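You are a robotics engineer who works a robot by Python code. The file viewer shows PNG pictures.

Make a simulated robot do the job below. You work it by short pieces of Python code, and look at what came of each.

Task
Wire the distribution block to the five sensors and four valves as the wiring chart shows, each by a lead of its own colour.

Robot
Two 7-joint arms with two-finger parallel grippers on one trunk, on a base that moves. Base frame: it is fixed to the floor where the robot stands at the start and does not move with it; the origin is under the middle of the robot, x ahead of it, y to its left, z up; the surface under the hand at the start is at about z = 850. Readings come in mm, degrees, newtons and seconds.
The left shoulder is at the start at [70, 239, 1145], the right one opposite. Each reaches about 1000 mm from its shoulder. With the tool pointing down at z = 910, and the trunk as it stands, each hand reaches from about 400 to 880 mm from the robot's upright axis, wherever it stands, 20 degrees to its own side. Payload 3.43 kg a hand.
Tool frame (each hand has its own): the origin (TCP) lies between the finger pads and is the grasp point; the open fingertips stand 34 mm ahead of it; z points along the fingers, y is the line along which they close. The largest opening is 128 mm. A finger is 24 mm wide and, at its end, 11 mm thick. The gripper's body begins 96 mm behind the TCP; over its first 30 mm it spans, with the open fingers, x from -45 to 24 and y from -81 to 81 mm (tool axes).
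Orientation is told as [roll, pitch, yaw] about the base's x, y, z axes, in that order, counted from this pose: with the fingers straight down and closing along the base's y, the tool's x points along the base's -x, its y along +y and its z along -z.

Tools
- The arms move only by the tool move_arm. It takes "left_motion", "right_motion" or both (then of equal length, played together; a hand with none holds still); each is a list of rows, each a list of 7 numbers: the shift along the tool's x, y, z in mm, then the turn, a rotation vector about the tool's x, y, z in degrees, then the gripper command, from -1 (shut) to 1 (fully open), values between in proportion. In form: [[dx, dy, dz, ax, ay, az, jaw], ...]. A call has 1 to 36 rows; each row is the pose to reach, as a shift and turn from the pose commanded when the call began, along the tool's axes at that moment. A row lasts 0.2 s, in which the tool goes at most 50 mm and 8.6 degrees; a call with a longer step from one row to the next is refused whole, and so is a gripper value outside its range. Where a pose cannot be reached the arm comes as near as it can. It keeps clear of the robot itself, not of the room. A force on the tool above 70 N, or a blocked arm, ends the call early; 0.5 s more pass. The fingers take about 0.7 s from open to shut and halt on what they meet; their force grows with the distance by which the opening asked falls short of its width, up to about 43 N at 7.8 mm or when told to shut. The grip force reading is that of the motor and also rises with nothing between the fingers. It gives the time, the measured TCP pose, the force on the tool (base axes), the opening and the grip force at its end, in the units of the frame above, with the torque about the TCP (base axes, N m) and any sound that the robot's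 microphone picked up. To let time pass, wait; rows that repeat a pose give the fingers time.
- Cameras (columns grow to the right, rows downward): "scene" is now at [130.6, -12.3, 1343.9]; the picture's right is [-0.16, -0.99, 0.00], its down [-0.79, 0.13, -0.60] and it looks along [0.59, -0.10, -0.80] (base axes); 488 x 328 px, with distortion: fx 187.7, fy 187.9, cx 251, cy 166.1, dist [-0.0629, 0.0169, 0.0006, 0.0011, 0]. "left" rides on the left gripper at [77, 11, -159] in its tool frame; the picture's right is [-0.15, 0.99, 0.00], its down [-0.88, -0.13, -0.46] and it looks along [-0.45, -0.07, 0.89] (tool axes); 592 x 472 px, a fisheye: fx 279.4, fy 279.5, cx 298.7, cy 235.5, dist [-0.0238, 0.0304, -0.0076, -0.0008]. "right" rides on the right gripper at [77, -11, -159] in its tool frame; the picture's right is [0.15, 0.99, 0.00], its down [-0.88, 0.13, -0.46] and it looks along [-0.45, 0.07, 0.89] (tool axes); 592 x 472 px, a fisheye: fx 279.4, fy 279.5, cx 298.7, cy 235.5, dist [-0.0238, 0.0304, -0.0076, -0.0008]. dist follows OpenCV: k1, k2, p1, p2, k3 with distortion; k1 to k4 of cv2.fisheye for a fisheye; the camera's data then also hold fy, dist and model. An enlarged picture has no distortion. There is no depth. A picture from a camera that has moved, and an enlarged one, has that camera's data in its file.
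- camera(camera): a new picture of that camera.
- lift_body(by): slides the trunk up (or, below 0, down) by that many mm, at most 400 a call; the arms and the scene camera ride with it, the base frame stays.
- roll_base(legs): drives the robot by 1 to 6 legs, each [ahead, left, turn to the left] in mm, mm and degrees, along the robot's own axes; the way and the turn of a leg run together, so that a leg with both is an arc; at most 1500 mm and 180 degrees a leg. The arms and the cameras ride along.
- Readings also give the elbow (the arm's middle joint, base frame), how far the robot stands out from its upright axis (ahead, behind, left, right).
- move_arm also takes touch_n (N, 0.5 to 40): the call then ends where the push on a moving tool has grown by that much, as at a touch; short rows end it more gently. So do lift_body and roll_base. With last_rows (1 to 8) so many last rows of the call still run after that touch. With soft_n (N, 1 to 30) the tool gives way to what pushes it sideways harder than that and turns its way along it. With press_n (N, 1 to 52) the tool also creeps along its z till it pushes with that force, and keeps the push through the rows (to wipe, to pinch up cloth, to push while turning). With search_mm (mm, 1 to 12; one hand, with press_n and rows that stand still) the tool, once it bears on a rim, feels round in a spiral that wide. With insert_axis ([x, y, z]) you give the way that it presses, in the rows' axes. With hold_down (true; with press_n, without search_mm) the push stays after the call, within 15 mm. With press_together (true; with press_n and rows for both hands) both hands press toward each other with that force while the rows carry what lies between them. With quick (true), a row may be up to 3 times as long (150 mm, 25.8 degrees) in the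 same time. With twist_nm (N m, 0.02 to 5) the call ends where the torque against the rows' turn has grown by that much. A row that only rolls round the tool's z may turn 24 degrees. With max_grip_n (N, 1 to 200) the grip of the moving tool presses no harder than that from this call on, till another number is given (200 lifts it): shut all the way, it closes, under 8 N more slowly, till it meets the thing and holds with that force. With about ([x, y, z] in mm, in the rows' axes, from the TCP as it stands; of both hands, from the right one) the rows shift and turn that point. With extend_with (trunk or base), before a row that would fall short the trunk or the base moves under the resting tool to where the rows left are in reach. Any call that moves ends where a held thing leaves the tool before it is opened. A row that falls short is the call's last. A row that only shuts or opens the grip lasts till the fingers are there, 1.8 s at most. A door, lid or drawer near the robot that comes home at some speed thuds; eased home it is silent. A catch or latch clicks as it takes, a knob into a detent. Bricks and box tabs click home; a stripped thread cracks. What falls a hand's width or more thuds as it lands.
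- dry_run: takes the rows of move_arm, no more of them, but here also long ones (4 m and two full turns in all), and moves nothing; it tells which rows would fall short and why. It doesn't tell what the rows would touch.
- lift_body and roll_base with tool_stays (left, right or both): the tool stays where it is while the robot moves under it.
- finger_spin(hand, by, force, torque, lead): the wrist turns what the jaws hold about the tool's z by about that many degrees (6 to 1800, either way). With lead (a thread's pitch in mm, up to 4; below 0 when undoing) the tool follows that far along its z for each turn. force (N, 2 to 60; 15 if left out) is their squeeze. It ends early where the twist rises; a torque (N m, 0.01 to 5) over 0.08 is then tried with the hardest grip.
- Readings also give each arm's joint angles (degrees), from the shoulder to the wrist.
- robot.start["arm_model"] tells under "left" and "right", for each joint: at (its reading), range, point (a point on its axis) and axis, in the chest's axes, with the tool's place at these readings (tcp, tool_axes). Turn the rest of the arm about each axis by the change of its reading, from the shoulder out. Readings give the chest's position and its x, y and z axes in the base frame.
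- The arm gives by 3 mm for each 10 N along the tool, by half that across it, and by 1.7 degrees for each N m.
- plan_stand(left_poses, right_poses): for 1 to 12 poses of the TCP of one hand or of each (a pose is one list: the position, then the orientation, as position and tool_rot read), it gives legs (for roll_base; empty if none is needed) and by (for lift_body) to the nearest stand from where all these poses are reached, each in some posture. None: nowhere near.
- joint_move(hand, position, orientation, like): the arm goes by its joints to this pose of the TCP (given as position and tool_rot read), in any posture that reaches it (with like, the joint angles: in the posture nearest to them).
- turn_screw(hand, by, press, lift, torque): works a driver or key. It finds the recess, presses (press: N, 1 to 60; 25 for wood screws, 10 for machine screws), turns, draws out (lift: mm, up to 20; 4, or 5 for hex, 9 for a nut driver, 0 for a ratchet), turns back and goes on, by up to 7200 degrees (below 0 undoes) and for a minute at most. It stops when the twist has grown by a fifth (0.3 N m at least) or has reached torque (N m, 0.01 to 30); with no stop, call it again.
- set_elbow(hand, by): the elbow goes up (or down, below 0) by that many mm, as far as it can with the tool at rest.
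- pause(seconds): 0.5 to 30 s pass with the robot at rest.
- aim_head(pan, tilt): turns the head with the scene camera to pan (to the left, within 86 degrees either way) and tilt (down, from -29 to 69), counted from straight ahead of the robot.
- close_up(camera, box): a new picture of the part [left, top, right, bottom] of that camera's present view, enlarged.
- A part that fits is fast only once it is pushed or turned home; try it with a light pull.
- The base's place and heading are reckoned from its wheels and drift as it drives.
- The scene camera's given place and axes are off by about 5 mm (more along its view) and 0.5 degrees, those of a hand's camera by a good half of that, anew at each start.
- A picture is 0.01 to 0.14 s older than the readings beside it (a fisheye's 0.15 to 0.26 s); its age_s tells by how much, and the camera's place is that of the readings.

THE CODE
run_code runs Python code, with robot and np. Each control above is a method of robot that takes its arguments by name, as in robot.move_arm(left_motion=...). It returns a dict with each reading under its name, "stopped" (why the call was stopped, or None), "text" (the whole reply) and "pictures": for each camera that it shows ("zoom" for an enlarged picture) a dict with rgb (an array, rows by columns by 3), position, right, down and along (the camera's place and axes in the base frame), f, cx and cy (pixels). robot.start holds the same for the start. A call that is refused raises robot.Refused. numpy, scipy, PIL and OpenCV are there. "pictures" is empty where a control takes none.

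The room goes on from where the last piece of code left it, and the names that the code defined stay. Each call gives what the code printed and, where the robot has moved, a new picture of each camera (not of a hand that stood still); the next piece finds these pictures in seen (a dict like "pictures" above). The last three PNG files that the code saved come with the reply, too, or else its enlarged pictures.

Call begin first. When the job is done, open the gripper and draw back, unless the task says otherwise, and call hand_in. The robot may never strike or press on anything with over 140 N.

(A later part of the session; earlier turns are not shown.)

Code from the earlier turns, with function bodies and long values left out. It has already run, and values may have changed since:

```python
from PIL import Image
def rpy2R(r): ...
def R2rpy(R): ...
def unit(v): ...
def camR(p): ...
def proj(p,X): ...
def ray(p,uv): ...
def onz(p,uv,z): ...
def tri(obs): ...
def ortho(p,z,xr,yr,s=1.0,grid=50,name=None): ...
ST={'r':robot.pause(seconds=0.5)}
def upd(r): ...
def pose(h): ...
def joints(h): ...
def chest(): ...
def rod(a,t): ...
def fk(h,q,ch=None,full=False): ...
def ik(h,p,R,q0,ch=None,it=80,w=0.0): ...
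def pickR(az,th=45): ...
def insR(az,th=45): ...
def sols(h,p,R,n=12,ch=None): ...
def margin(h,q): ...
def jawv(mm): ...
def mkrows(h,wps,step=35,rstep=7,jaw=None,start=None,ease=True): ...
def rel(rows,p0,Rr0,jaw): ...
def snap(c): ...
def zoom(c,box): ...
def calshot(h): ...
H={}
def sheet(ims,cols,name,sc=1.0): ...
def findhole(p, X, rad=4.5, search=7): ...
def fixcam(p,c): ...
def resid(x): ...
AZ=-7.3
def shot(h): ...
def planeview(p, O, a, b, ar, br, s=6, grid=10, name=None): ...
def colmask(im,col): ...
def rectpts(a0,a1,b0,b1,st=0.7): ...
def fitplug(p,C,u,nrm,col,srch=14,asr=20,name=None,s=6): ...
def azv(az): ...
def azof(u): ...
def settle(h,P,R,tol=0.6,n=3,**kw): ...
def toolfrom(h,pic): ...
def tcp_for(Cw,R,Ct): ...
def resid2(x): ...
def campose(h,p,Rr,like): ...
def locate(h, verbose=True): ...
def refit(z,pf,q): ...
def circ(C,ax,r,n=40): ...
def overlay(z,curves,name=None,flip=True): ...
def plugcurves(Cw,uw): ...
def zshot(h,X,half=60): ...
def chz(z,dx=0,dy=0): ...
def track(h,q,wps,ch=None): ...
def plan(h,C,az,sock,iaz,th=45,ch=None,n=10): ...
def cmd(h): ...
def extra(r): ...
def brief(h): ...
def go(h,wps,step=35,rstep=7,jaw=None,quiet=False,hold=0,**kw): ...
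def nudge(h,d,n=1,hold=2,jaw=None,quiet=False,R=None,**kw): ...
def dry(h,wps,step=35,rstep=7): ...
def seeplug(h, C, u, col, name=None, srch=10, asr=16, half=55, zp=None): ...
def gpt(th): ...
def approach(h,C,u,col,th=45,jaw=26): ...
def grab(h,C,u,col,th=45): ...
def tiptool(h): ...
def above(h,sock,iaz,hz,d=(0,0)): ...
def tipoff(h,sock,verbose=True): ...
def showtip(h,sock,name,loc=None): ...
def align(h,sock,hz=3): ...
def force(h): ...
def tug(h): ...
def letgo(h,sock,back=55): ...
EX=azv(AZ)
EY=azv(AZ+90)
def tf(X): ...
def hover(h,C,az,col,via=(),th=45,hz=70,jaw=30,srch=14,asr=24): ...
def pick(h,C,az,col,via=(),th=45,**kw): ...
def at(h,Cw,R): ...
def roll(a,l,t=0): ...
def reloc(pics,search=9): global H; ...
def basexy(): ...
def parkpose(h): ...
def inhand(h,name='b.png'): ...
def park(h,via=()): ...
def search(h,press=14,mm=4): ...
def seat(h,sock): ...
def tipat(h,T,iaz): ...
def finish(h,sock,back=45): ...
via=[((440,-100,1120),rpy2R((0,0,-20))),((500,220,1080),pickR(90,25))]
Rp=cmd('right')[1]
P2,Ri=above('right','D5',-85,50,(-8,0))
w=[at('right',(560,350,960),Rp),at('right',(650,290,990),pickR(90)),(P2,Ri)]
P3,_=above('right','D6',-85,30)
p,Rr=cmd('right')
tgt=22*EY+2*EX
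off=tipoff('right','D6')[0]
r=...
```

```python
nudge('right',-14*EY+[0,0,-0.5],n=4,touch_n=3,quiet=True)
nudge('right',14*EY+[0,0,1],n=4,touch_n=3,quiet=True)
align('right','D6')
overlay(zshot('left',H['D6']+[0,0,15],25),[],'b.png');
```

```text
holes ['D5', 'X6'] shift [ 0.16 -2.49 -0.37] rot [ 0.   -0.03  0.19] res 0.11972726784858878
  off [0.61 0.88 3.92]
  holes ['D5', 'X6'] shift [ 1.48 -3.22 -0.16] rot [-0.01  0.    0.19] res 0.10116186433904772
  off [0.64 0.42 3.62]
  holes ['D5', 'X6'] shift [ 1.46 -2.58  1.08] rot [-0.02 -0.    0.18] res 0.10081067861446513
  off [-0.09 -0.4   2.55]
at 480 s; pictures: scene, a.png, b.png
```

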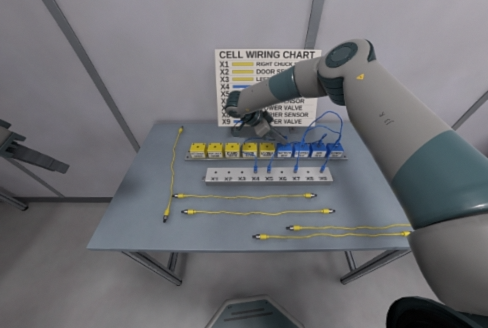

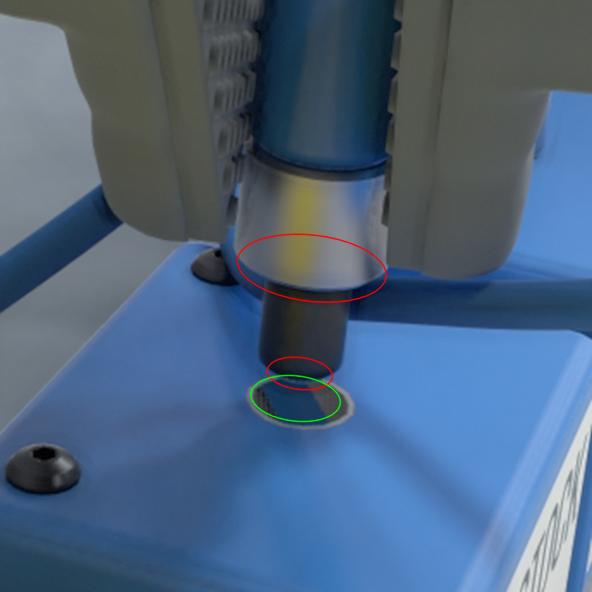

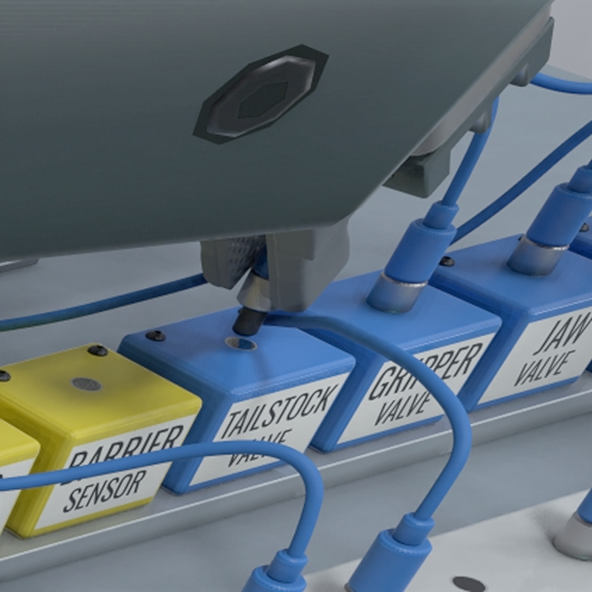

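```python
p0,Rr=cmd('right')
r=go('right',[(p0-25*EY-4*EX,Rr),(p0-46*EY-22*EX,Rr)],step=5,touch_n=3)
overlay(zshot('left',H['D6']+[0,-10,15],25),[],'c.png')
upd(robot.pause(seconds=3))
r=go('right',[(p0-20*EY-10*EX,Rr),(p0+14*EY+8*EX+[0,0,1],Rr)],step=5,touch_n=3)
zl=zshot('left',H['D6']+[0,-10,15],25); overlay(zl,[],'b.png')
zr=zshot('right',H['D6']+[0,0,10],45); overlay(zr,[],'a.png');
```

```text
right p [ 681.4 -124.4  959.3] rpy [  0.1 -44.6 -85. ] F [ 0.8  2.9 -0.2] w 13.2 g 43.1 q [ 102.   12. -131.   81.  -94.   93.  -30.] chz 1247.6 
right p [720.  -68.1 961. ] rpy [  0.  -44.9 -85.1] F [ 0.5  0.6 -0.1] w 13.2 g 43.3 q [  98.    3. -129.   66.  -93.   95.  -36.] chz 1247.6
at 489 s; pictures: scene, right, c.png, b.png, a.png
```

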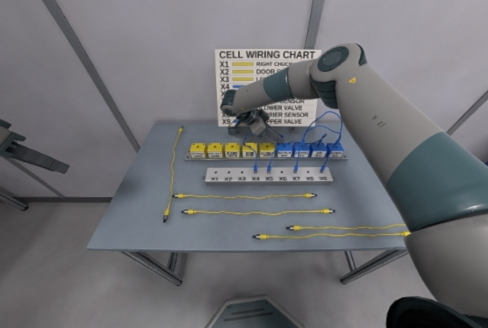

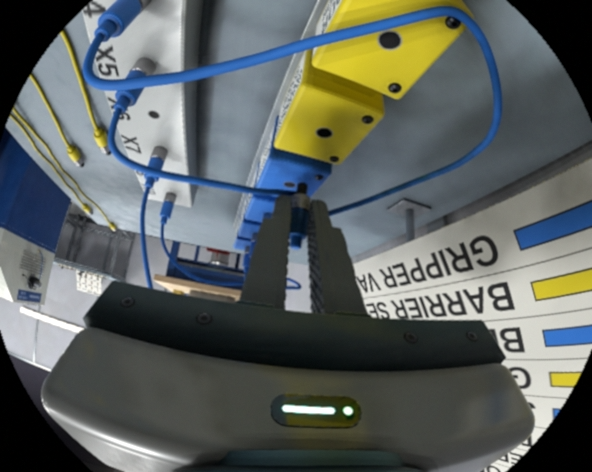

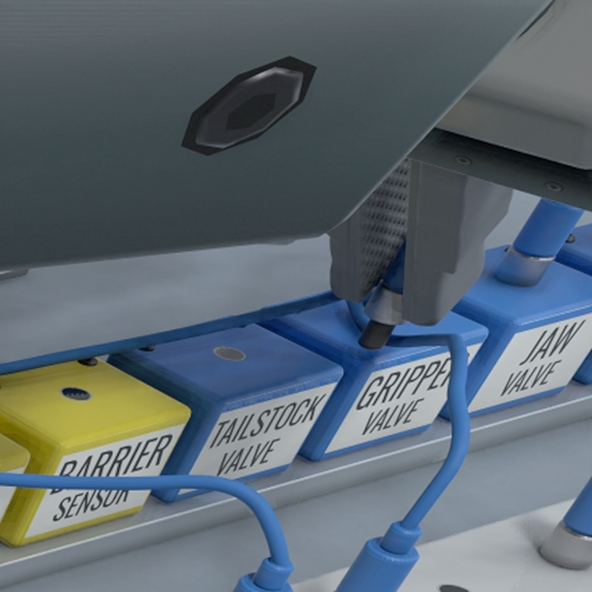

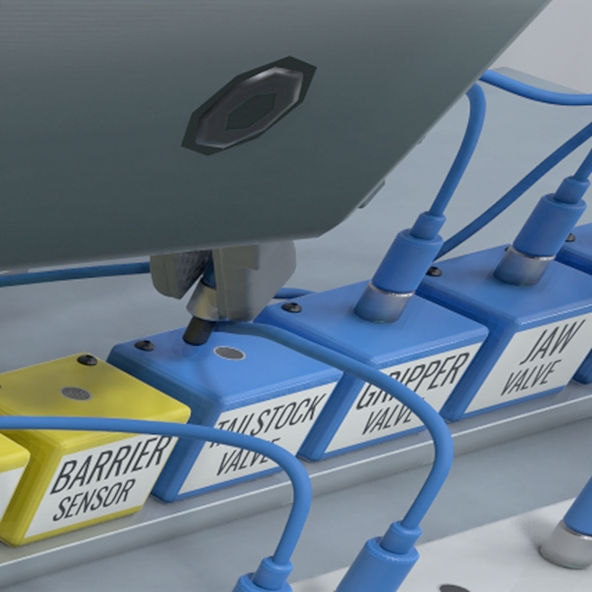

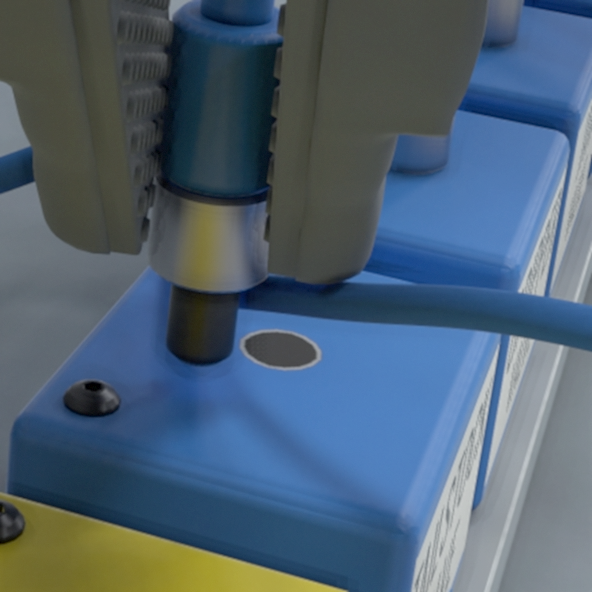

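```python
p,Rr=cmd('right')
go('right',[(p+45*EY+[0,0,5],Rr),(p+70*EY+[0,0,45],Rr)],step=8,touch_n=3)
zl=zshot('left',H['D6']+[-40,20,30],35); Image.fromarray(zl['rgb']).save('b.png')
zr=zshot('right',H['D6']+[-30,20,30],110); Image.fromarray(zr['rgb']).save('a.png')
zs=zshot('scene',H['D6']+[-40,20,30],35); Image.fromarray(zs['rgb']).save('c.png')
```

```text
right p [ 727.7   -0.  1007. ] rpy [  0.  -44.9 -85.1] F [-0.6 -0.4  0. ] w 13.2 g 43.3 q [  99.   -4. -126.   57.  -90.  100.  -40.] chz 1249.8
at 493 s; pictures: scene, right, b.png, a.png, c.png
```

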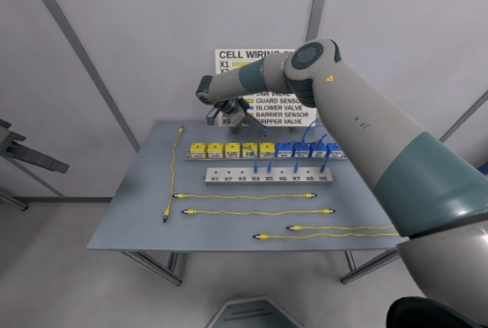

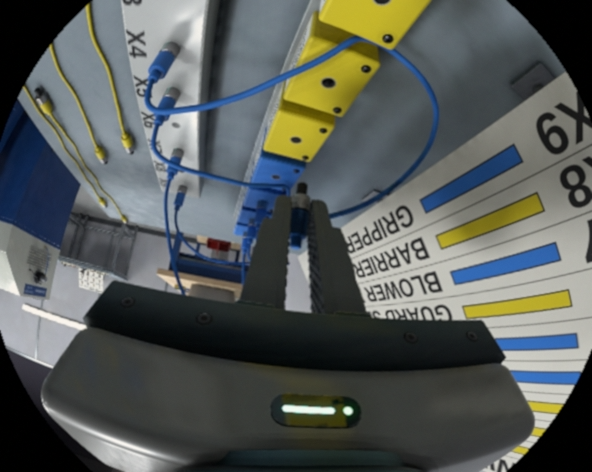

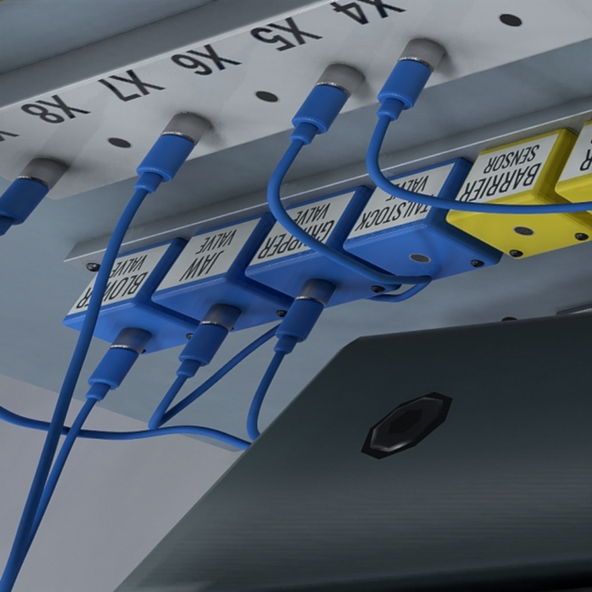

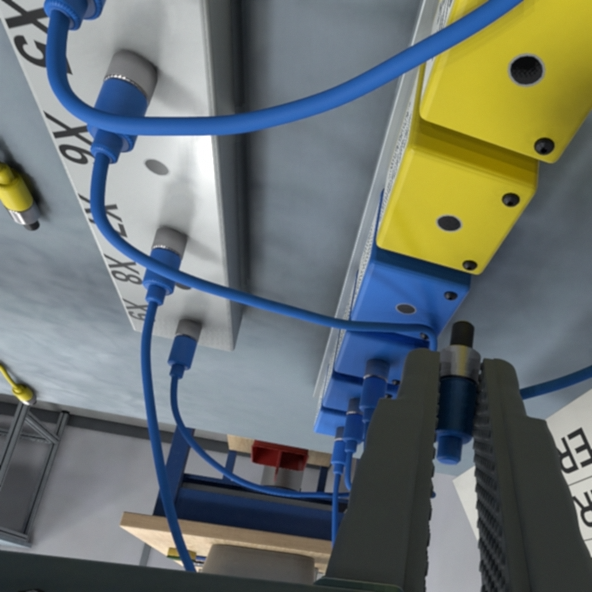

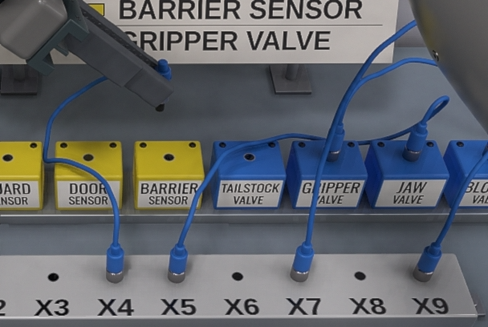

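```python
def dens(poly,n=20):
    poly=np.array(poly,float); return np.vstack([np.linspace(a,b,n,endpoint=False) for a,b in zip(poly[:-1],poly[1:])]+[poly[-1:]])
def tricurve(pa,polya,pb,polyb):
    B=dens(polyb); out=[]
    for uv in polya:
        best=min(((tri([(pa,uv),(pb,b)])) for b in B),key=lambda t:t[1][0]); out.append(best)
    return out
_,pf,q=locate('right'); zr2=refit(zr,pf,q)
_,pfl,ql=locate('left'); zl2=refit(zl,pfl,ql)
dS=np.array(proj(zs,H['D6']))-np.array([248.5,157]); print(dS, proj(zs,H['X6'])-np.array([237,276]))
pr_=[(102,158),(97,200),(110,235),(150,262),(200,285),(260,303),(330,322),(380,328),(425,330)]
ps_=np.array([(181,248),(187,222),(200,190),(213,165),(226,151),(245,144),(270,140),(290,136)])+dS
pl_=[(298,142),(277,175),(273,200),(290,228),(330,255),(370,273),(400,280),(428,279)]
def rel6(X): d=X-H['D6']; return np.array([d@EX,d@EY,d[2]]).round(1)
for (X,e),(X2,e2) in zip(tricurve(zr2,pr_,zs,ps_),tricurve(zr2,pr_,zl2,pl_)): print(rel6(X),round(e[0],1),rel6(X2),round(e2[0],1))
```

```text
holes ['D4', 'D5', 'D6', 'X6'] shift [-1.18 -3.36 -1.15] rot [-0.09  0.26  0.11] res 0.3900614746182356
  holes ['D2', 'D3', 'X1', 'X2', 'X3', 'X6', 'X8'] shift [-0.13  0.26 -0.52] rot [0.03 0.02 0.11] res 0.14471941541273736
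[2.29 3.52] [1.87 3.47]
[-122.6   72.3   13.8] 0.0 [-122.3   73.1   14.2] 0.2
[-120.6   70.6   29.1] 0.1 [-120.7   70.1   29. ] 0.1
[-114.6   67.7   39.1] 0.0 [-88.4 143.8  82.4] 0.0
[-102.    62.3   42.7] 0.1 [-85.7 121.7  74.5] 0.0
[-85.9  56.1  43.3] 0.2 [-80.6  83.2  57.5] 0.0
[-65.1  47.4  40.5] 0.1 [-64.6  52.2  43. ] 0.0
[-37.1  33.4  34.4] 0.1 [-36.6  19.9  27.6] 0.0
[-13.6  17.4  23.4] 0.1 [-13.1  13.7  21.5] 0.0
[12.7 -5.6  6.4] 0.0 [13.5 -9.3  4.5] 0.1
at 493 s; pictures: none, as the robot has not moved
```

```python
def w6(a,b,hh): return H['D6']+a*EX+b*EY+[0,0,hh]
RL=insR(AZ,33)
def ltip(a,b,hh): return w6(a,b,hh)-RL@[0,0,34.],RL
w=[((450,330,1080),insR(-12,55)),ltip(-170,70,110),ltip(-70,62,75),ltip(-45,58,36)]
w2=[ltip(-45,0,34)]
if dry('left',w+w2):
    go('left',w[:2],jaw=-0.97)
    go('left',w[2:],step=8,touch_n=3)
    overlay(zshot('left',w6(-30,30,25),70),[],'a.png')
    overlay(zshot('right',w6(-40,30,30),80),[],'b.png')
```

```text
dry: left hand would fall short: row 2, 3, 4, 5, 6 (row 2: joint 4 at its end (1 is at the shoulder); short by 100.0 mm and 7.0 degrees; another posture of the arm reaches the last pose; with extend_with the robot looks for a place from which the rows are in reach)
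at 493 s; pictures: scene
```

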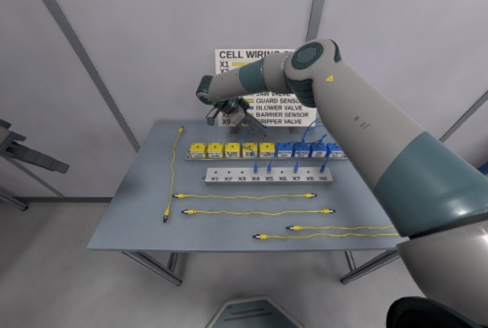

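```python
w=[((540,330,1080),insR(-12,60)),(w6(-110,130,120)-insR(AZ,45)@[0,0,34.],insR(AZ,45)),ltip(-70,62,75),ltip(-45,58,36)]
print(track('left',joints('left'),w+w2))
dry('left',w+w2)
```

```text
(array([  90.78,  -14.48, -117.08,   88.54, -146.3 ,   79.95,  -64.1 ]), np.float64(7.450929323372662))
dry: every row is in reach
at 493 s; pictures: scene
```

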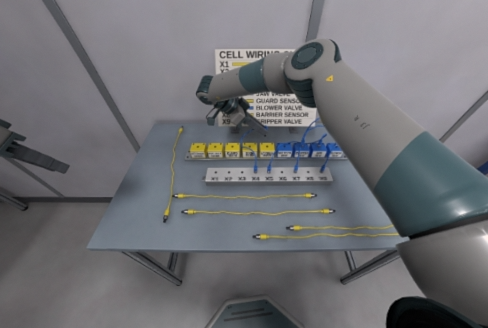

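```python
w=[((540,330,1080),insR(-12,60)),(w6(-140,100,115)-insR(AZ,45)@[0,0,34.],insR(AZ,45)),ltip(-70,62,75),ltip(-45,58,36)]
if dry('left',w+w2):
    r=go('left',w[:2],jaw=-0.97,step=25)
    if not r['stopped']: go('left',w[2:],step=8,rstep=3,touch_n=3)
    overlay(zshot('left',w6(-30,30,25),70),[],'a.png')
    overlay(zshot('right',w6(-40,30,30),80),[],'b.png')
```

```text
dry: every row is in reach
left p [ 565.5    7.4 1041. ] rpy [  0.3 -44.   -7. ] F [-0.3  1.2  1.3] w 0.0 g 32.2 q [ 104.    0. -109.  116. -128.   84.  -62.] chz 1249.4 
left p [645.2 -43.6 962.2] rpy [ -0.3 -57.1  -7.4] F [-0.6 -0.4  0.3] w 0.0 g 32.4 q [  94.   -8. -120.   99. -148.   80.  -59.] chz 1249.4
at 504 s; pictures: scene, left, a.png, b.png
```

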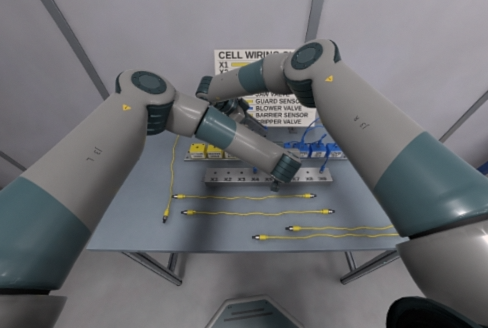

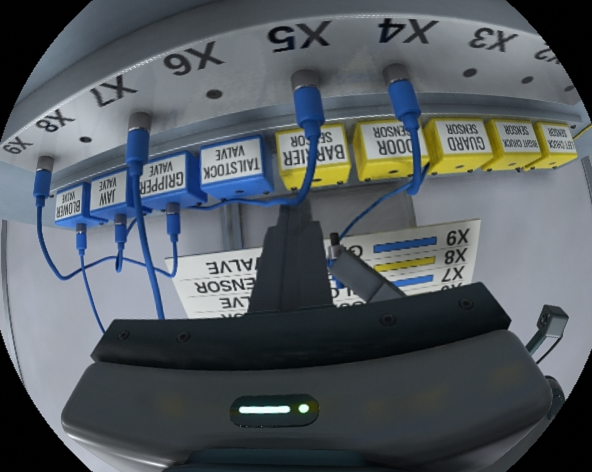

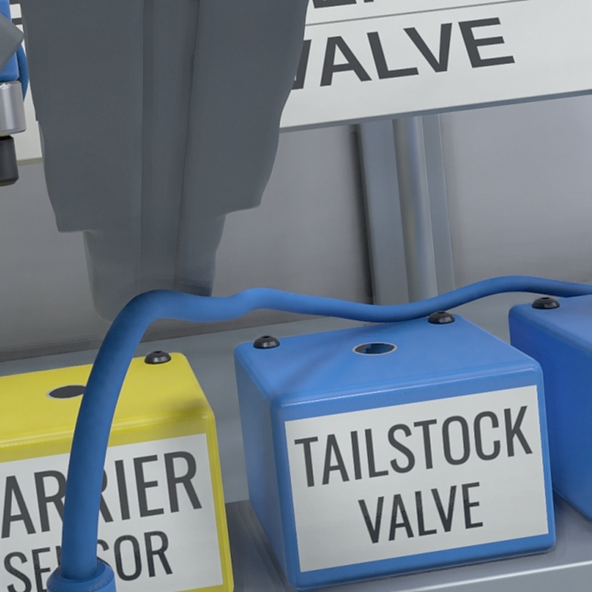

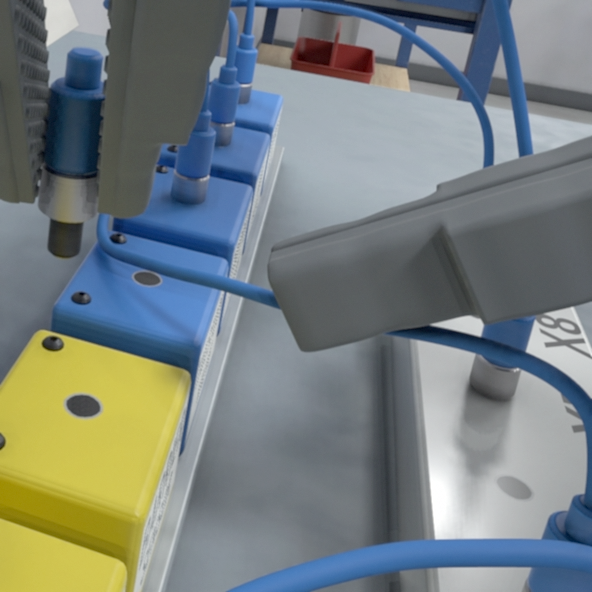

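```python
go('left',[ltip(-45,55,28),ltip(-45,-2,27)],step=6,touch_n=3)
overlay(zshot('left',w6(-30,0,25),70),[],'a.png')
overlay(zshot('right',w6(-20,0,20),60),[],'b.png');
```

```text
left p [ 638.6 -103.4  953.8] rpy [ -0.3 -57.2  -7.5] F [-1.2 -0.5 -0.4] w 0.0 g 32.4 q [  92.  -15. -119.   90. -146.   80.  -61.] chz 1250.0
at 508 s; pictures: scene, left, a.png, b.png
```

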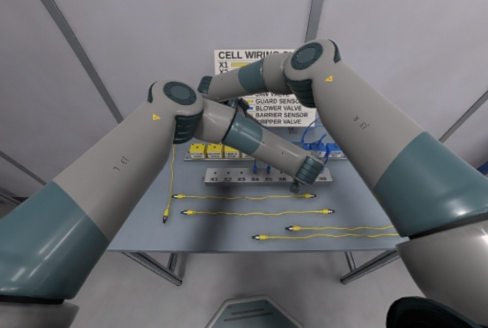

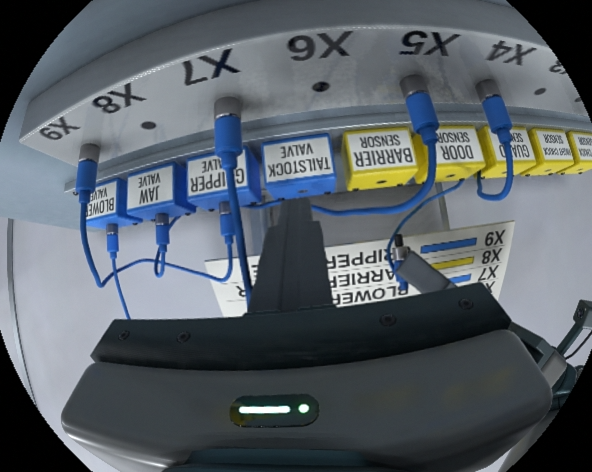

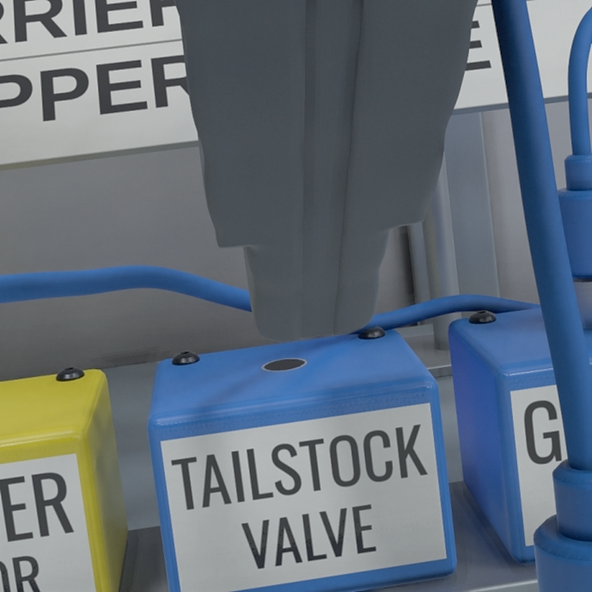

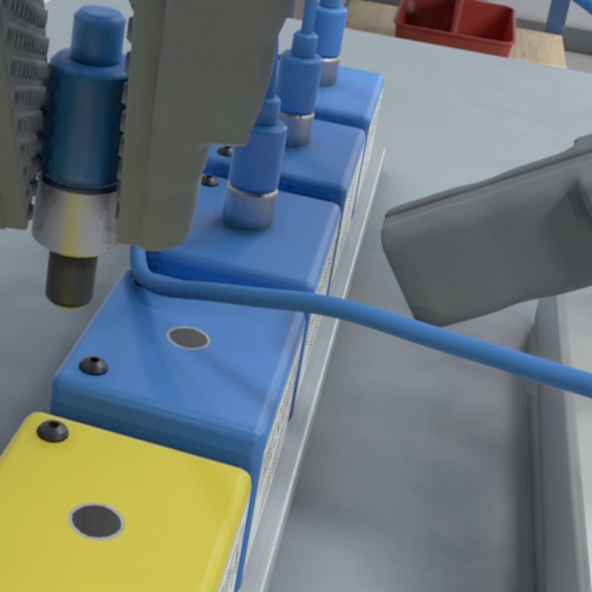

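```python
go('left',[ltip(-45,-2,72)],step=12,touch_n=3,quiet=True)
go('left',[ltip(-45,41,72)],step=12,touch_n=3,jaw=jawv(36),quiet=True)
go('left',[ltip(-42,41,30)],step=8,touch_n=3)
overlay(zshot('left',w6(-40,40,30),70),[],'a.png')
overlay(zshot('right',w6(-40,30,30),70),[],'b.png');
```

```text
left p [646.1 -61.3 955.7] rpy [ -0.3 -57.2  -7.5] F [-0.5  0.4  0.5] w 36.3 g 0.0 q [  93.  -10. -120.   96. -148.   79.  -60.] chz 1250.0
at 515 s; pictures: scene, left, a.png, b.png
```

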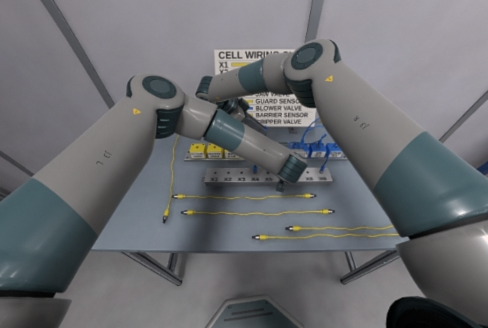

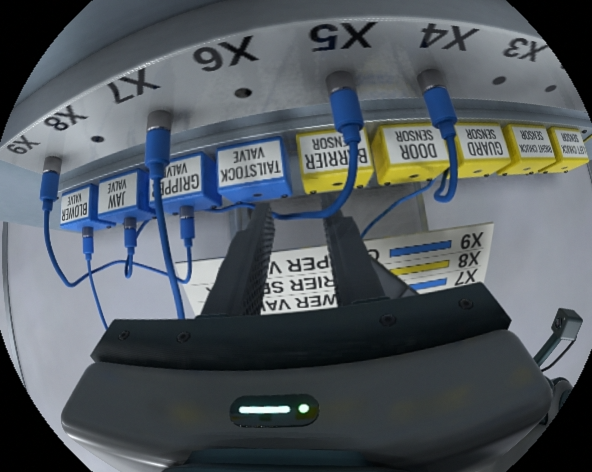

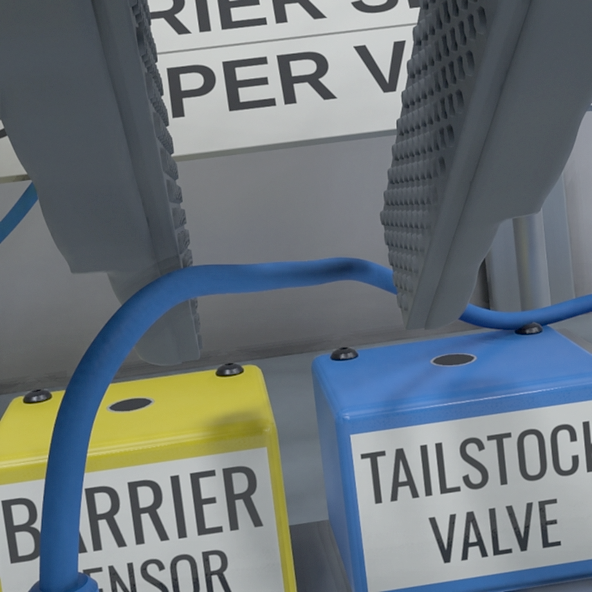

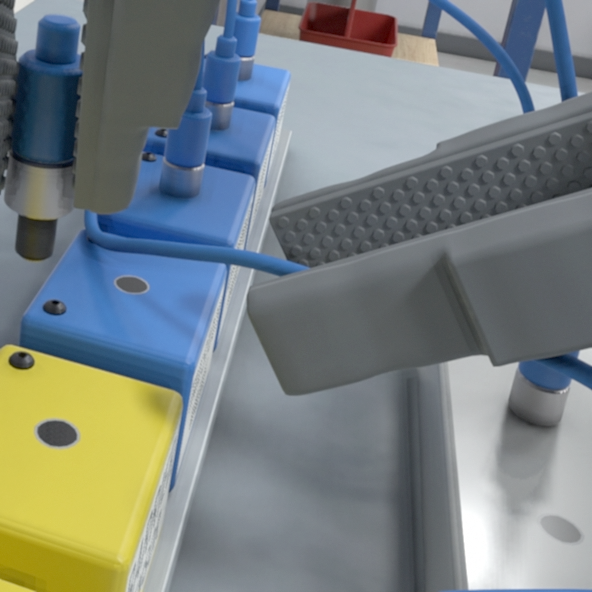

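```python
go('left',[ltip(-42,39,26)],step=8,touch_n=3,quiet=True)
nudge('left',[0,0,0],hold=7,jaw=-1,max_grip_n=12)
go('left',[ltip(-44,-3,27)],step=5,touch_n=2.5)
overlay(zshot('left',w6(-20,0,20),70),[],'a.png')
overlay(zshot('right',w6(-20,0,20),60),[],'b.png');
```

```text
left p [647.1 -64.6 951.9] rpy [  0.  -56.8  -7.7] F [ 0.1 -0.2 -0.2] w 3.8 g 14.3 q [  93.  -10. -120.   95. -148.   79.  -60.] chz 1250.0 
  >> stopped in row 7 (left hand): the force on the tool changed by as much as was asked; the commanded pose now lies on the row's line, as far along as the tool got
left p [642.8 -83.3 952.7] rpy [  0.  -56.8  -7.7] F [ 0.4  1.2 -0.4] w 3.8 g 13.7 q [  93.  -13. -120.   92. -147.   79.  -61.] chz 1250.0 STOP
at 521 s; pictures: scene, left, a.png, b.png
```

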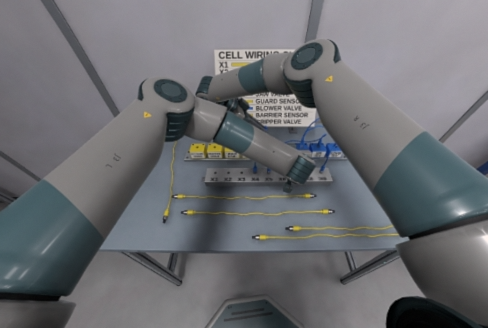

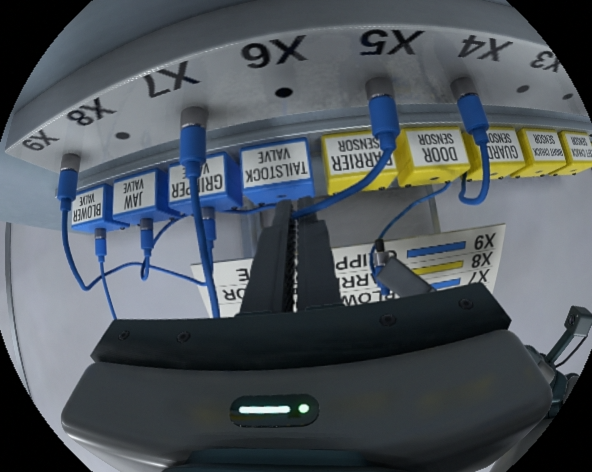

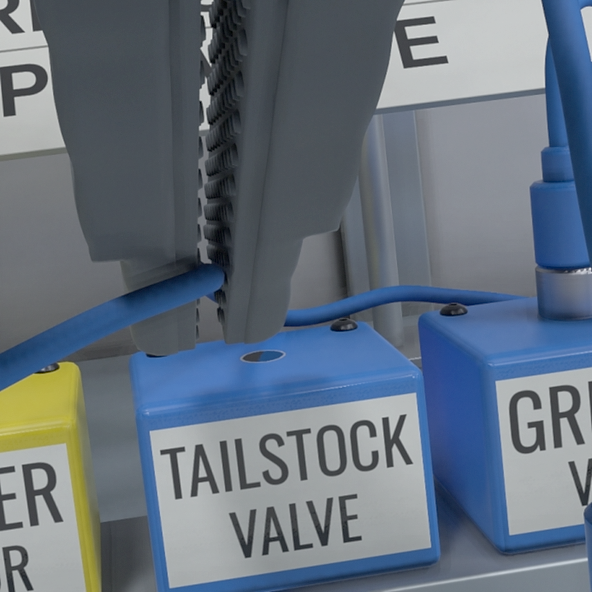

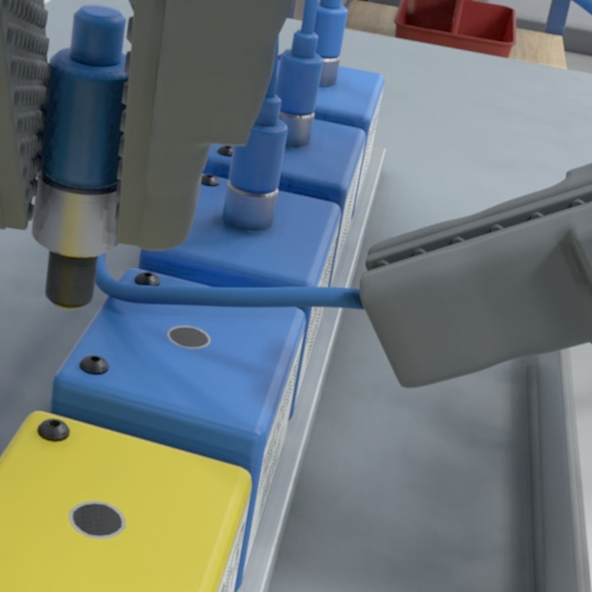

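```python
RL=insR(-20,33)
w=[ltip(-62,15,28),ltip(-80,-2,28)]
if dry('left',w): go('left',w,step=4,rstep=2,touch_n=2.5)
overlay(zshot('left',w6(-20,0,20),70),[],'a.png')
overlay(zshot('right',w6(-20,0,20),60),[],'b.png');
```

```text
dry: every row is in reach
left p [604.6 -90.6 953. ] rpy [ -0.4 -57.1 -19.6] F [ 0.4  1.5 -0.1] w 3.7 g 14.8 q [  94.  -10. -121.  101. -153.   75.  -61.] chz 1250.0
at 524 s; pictures: scene, left, a.png, b.png
```

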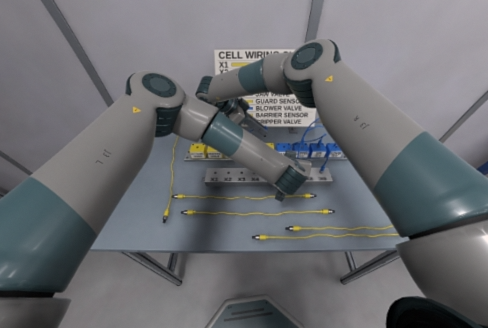

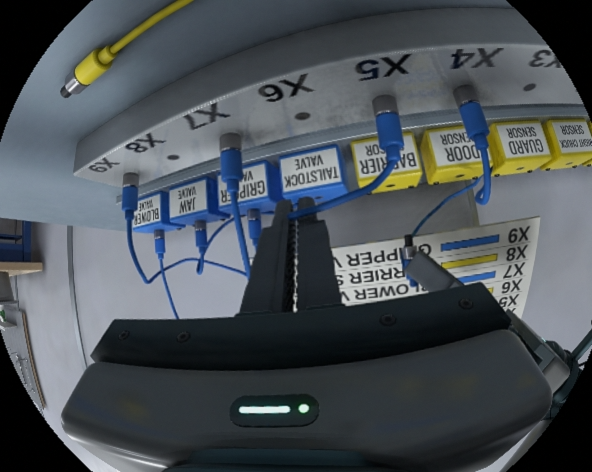

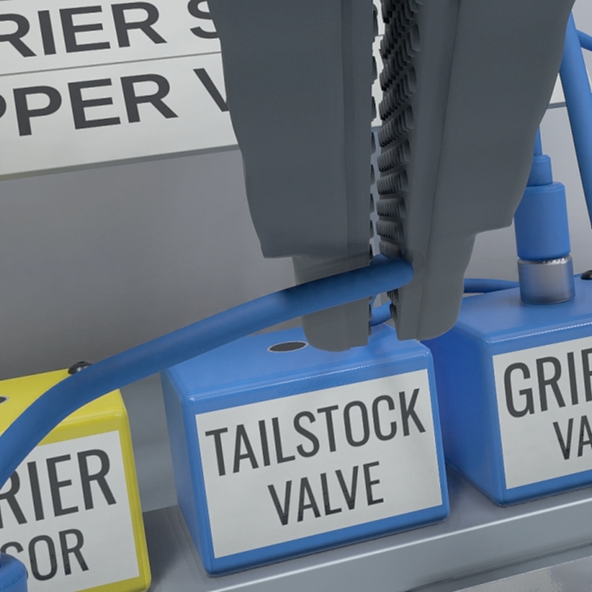

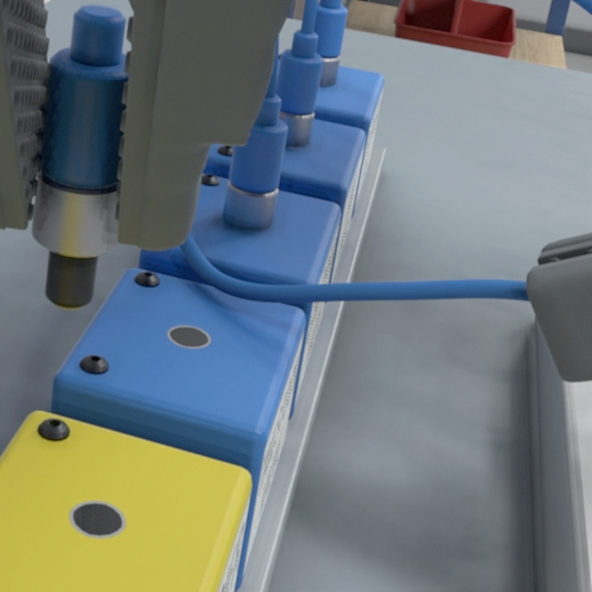

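```python
off=tipoff('right','D6')[0]; print(off)
p,Rr=cmd('right')
w=[(p-off+[0,0,22]+8*EY,Rr),(p-off+[0,0,12],Rr)]
if dry('right',w):
    r=go('right',w,step=8,touch_n=3,hold=1)
    if not r['stopped']: align('right','D6')
```

```text
holes ['D4', 'D5', 'D6'] shift [-0.28 -3.05  0.45] rot [-0.09  0.43 -0.08] res 0.2674880349104569
[18.08 81.24 48.29]
dry: every row is in reach
right p [709.1 -83.6 968.7] rpy [  0.  -44.8 -85.1] F [ 0.   0.1 -0.1] w 13.2 g 43.4 q [ 100.    6. -128.   71.  -93.   96.  -34.] chz 1250.0 
  holes ['D5', 'D6', 'X6'] shift [ 0.58 -2.65 -1.09] rot [-0.06  0.08  0.2 ] res 0.31037844715552865
  off [-0.6  -0.89 10.96]
  holes ['D5', 'X6'] shift [ 0.26 -3.13  0.54] rot [-0.02 -0.04  0.14] res 0.0984660458336748
  off [-0.25  0.17  3.3 ]
at 530 s; pictures: scene, right, a.png
```

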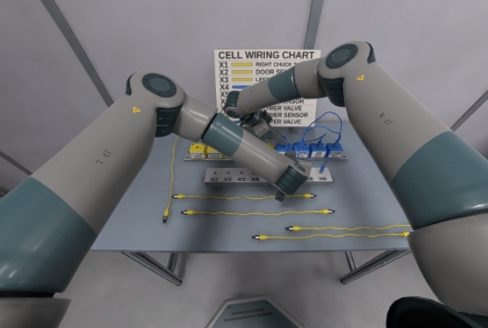

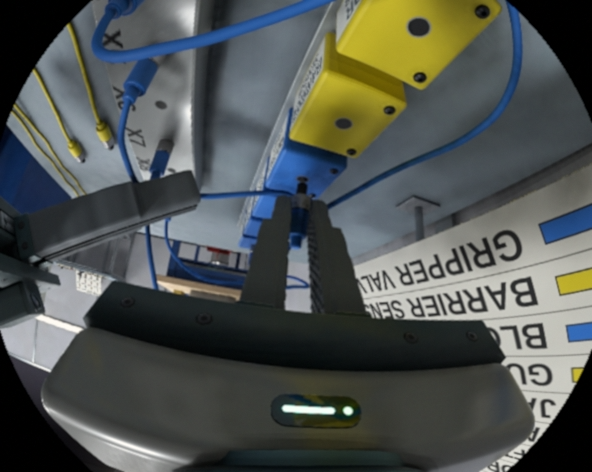

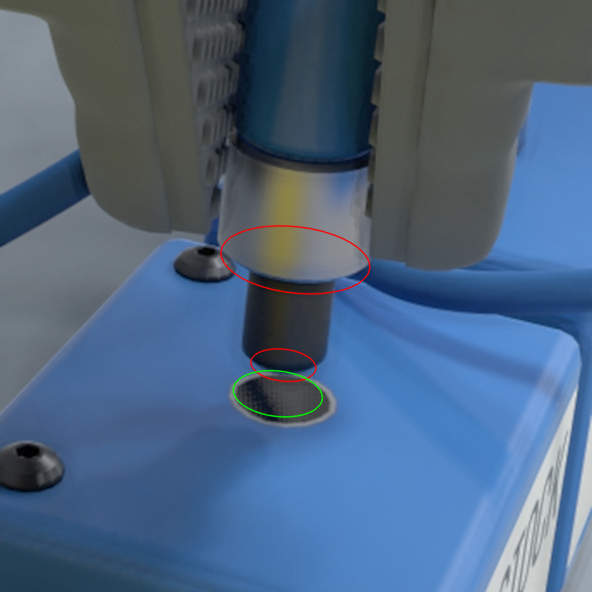

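```python
nudge('right',0.7*EY,hold=1,quiet=True)
ok=finish('right','D6',40)
overlay(zshot('left',w6(0,20,30),70),[],'b.png');
```

```text
0 954.7 [-1.3 -0.1  9. ] 
    depth [-0.17  1.53 -2.17]
    on the rim
  >> the right tool went since the first touch: [-2.0, -3.4, -11.5] | heard: snap | stopped in row 3 (right hand): it sank and bears again, or is held from two sides; the commanded pose is now the measured one
right p [707.3 -83.4 943.2] rpy [  2.4 -45.4 -85.4] F [-0.5  1.   0.1] w 13.2 g 42.8 q [  98.    6. -129.   72.  -96.   94.  -31.] chz 1250.5 STOP
  tip [  0.13  -1.49 -13.76] snapped True
  pull [-1.2  1.4 -5.6] rise 0.2
right p [703.8 -55.9 972.3] rpy [  2.4 -45.2 -85.5] F [-0.2 -0.8  0.4] w 25.2 g 0.1 q [ 100.    4. -127.   72.  -94.   96.  -31.] chz 1250.7
at 546 s; pictures: scene, right, a.png, b.png
```

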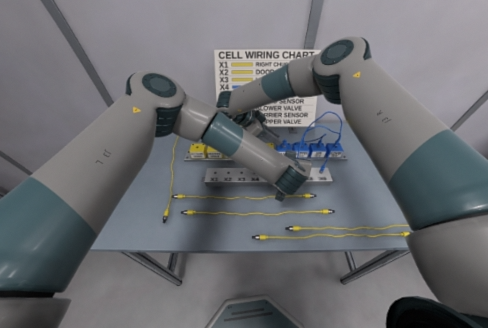

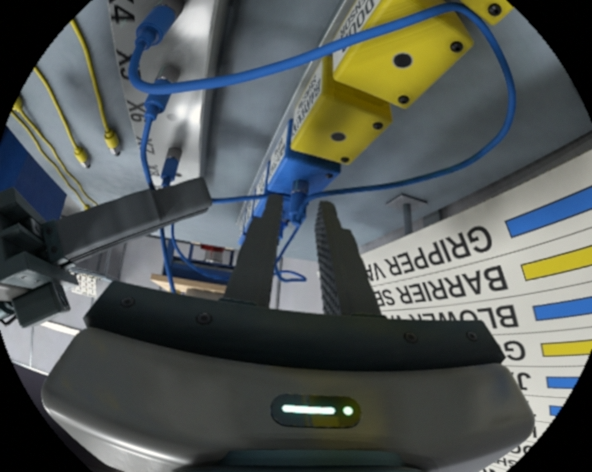

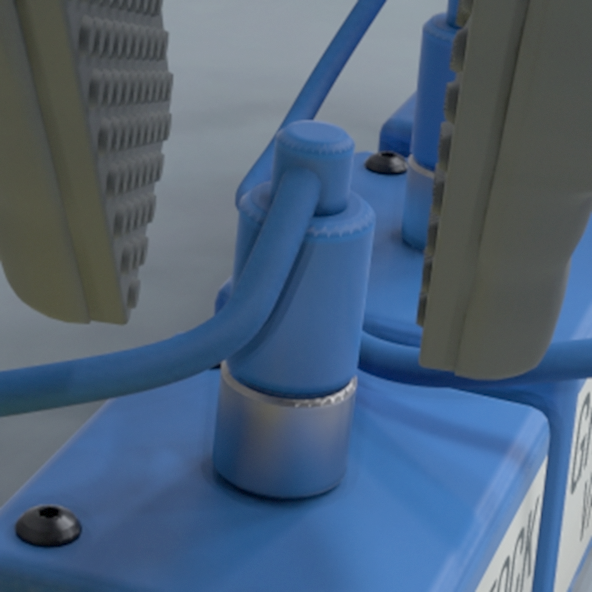

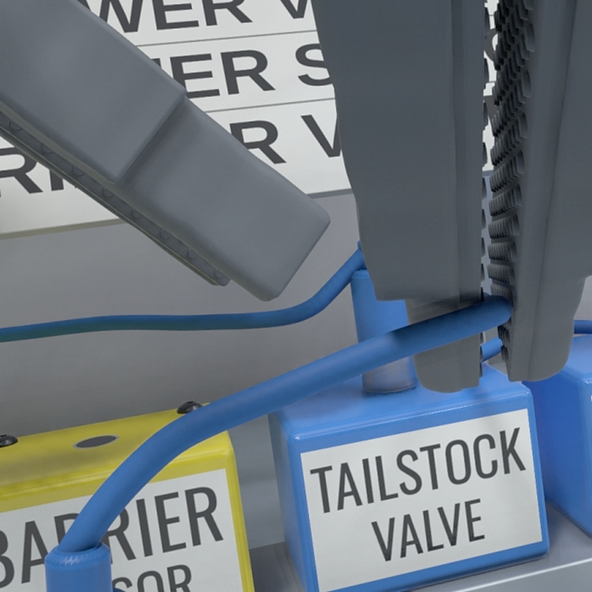

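```python
r=nudge('right',[0,40,70],n=9,hold=0,touch_n=3.5)
RL=insR(-12,33)
go('left',[ltip(-62,20,30)],step=5,rstep=2,touch_n=2.5,quiet=True)
nudge('left',[0,0,0],hold=3,jaw=jawv(24),max_grip_n=200,quiet=True)
r=go('left',[ltip(-66,24,80)],step=8,touch_n=3)
if not r['stopped']:
    w=[(w6(-140,100,115)-insR(AZ,45)@[0,0,34.],insR(AZ,45)),((540,330,1080),insR(-12,60))]
    park('left',w)
    w=[((670,40,1110),insR(-75,80))]
    if dry('right',w): go('right',w,step=20)
    z=zshot('right',[670,0,910],120); overlay(z,[],'a.png')
    Image.fromarray(zshot('scene',[660,-40,940],75)['rgb']).save('b.png')
```

```text
right p [ 702.7  -15.  1043.5] rpy [  2.5 -45.2 -85.4] F [ 1.4 -0.6  0.2] w 25.2 g 0.0 q [ 104.    0. -124.   70.  -90.  102.  -33.] chz 1250.7 
left p [ 621.   -72.1 1004.1] rpy [ -0.3 -57.1 -11.7] F [0.7 1.  0.2] w 24.1 g 0.1 q [  98.   -9. -117.  102. -145.   80.  -62.] chz 1250.7 
dry: every row is in reach
left p [ 496.2  572.4 1124.8] rpy [ -0.3 -20.1 -20. ] F [-0.4  0.2 -0.5] w 24.1 g 0.0 q [ 130.   84. -115.  123.  -86.   81. -161.] chz 1252.3 
dry: every row is in reach
right p [ 669.2   39.8 1111.4] rpy [  0.  -10.2 -74.9] F [-0.3 -0.1  1.1] w 25.2 g 0.1 q [ 108.   15. -105.   82.  -78.   90.  -42.] chz 1252.6
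at 563 s; pictures: scene, right, left, a.png, b.png
```

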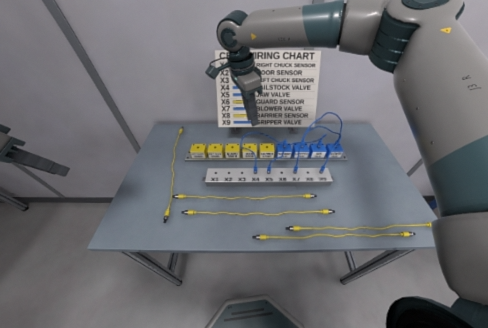

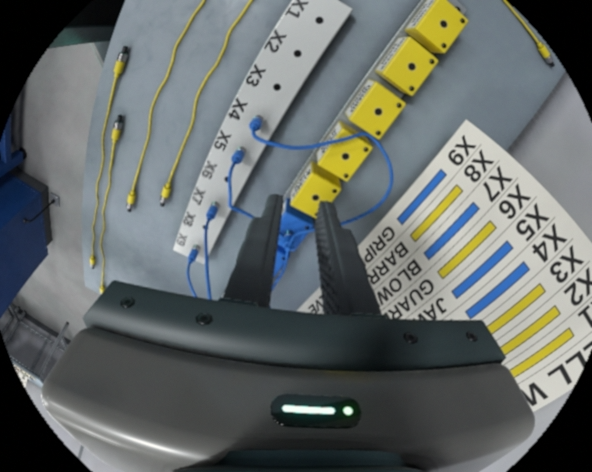

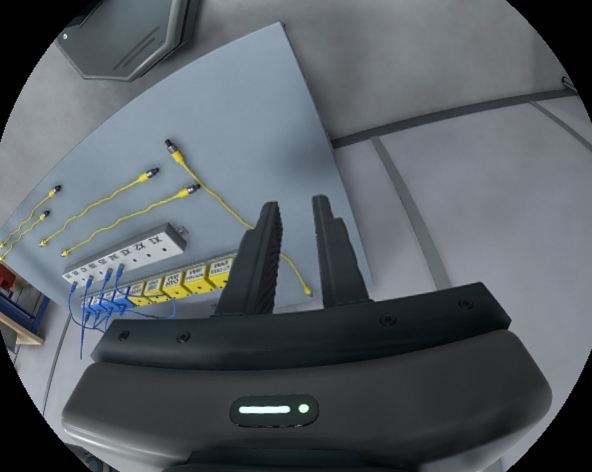

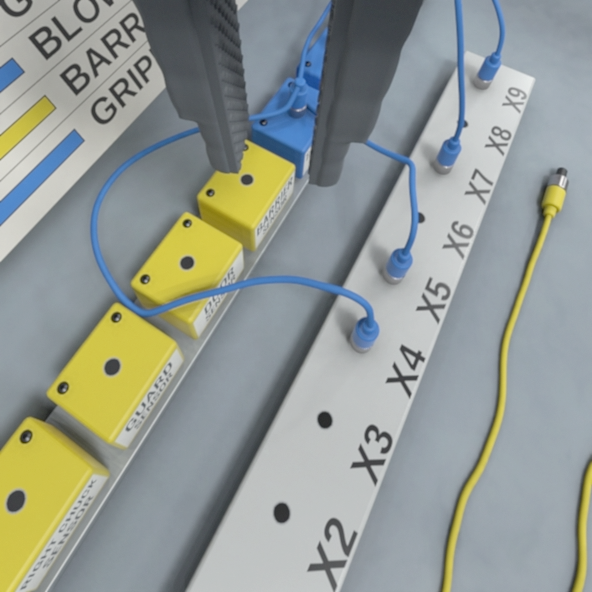

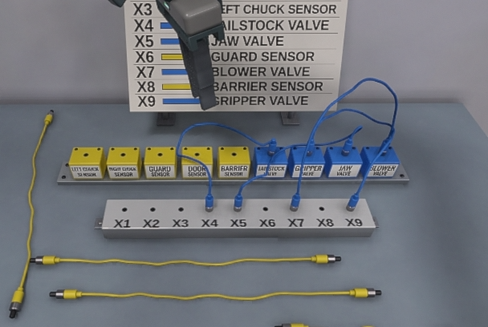

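```python
park('right',[((520,0,1130),insR(-40,85)),((450,-100,1140),insR(-10,80))])
roll(0,-130)
reloc([shot('left'),shot('right')])
ortho(snap('scene'),860,(250,800),(-620,560),1.0,name='c.png')
via=[((450,200,1100),rpy2R((0,0,10))),((470,-30,1050),pickR(-115,25))]
pick('left',(491,-150),-97,'y',via); print(ST['r']['left_elbow'])
```

```text
dry: every row is in reach
right p [ 477.6 -359.6 1129.4] rpy [  0.  -20.2  10. ] F [ 0.7  0.1 -1. ] w 25.2 g 0.1 q [ 110.   87.  -93.  124.  -89.   85. -153.] chz 1253.2 
base [1.4, -7.4, -0.5] None
reloc 10 [ 1.57 -3.28 -0.09] res 0.24
dry: every row is in reach
left p [ 494.6 -132.1  953.6] rpy [ 0.1 45.  83. ] F [ 0.7 -0.5  0.1] w 30.1 g 0.0 q [  99.   17. -123.  110.  -77.   14.  -18.] chz 1251.7 
  plug [ 489.91 -148.17  859.98] -97.5 1.01
  plug [ 489.35 -147.9   859.98] -97.5 1.02
  plug [ 489.05 -150.49  859.98] -97.3 1.0
  >> stopped in row 10 (left hand): the force on the tool changed by as much as was asked; the commanded pose now lies on the row's line, as far along as the tool got
  touch z 883.3 expected 885.0 F [-0.9, 0.0, -0.7]
left p [ 492.  -131.2  881.9] rpy [ 0.6 44.9 82.7] F [-0.4 -0.1 -1.1] w 13.0 g 42.9 q [  92.   15. -126.  105.  -80.   11.  -21.] chz 1248.1 
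left p [ 491.3 -131.9  906.9] rpy [ 0.6 44.9 82.7] F [-0.6  0.4  0.3] w 13.0 g 43.4 q [  95.   16. -125.  107.  -79.   12.  -20.] chz 1248.1 
  in hand [-5.23  0.43 30.16] [0.71 0.   0.71] 0.94
[492.3, 313.7, 1265.8]
at 585 s; pictures: scene, right, left, c.png, a.png, b.png
```

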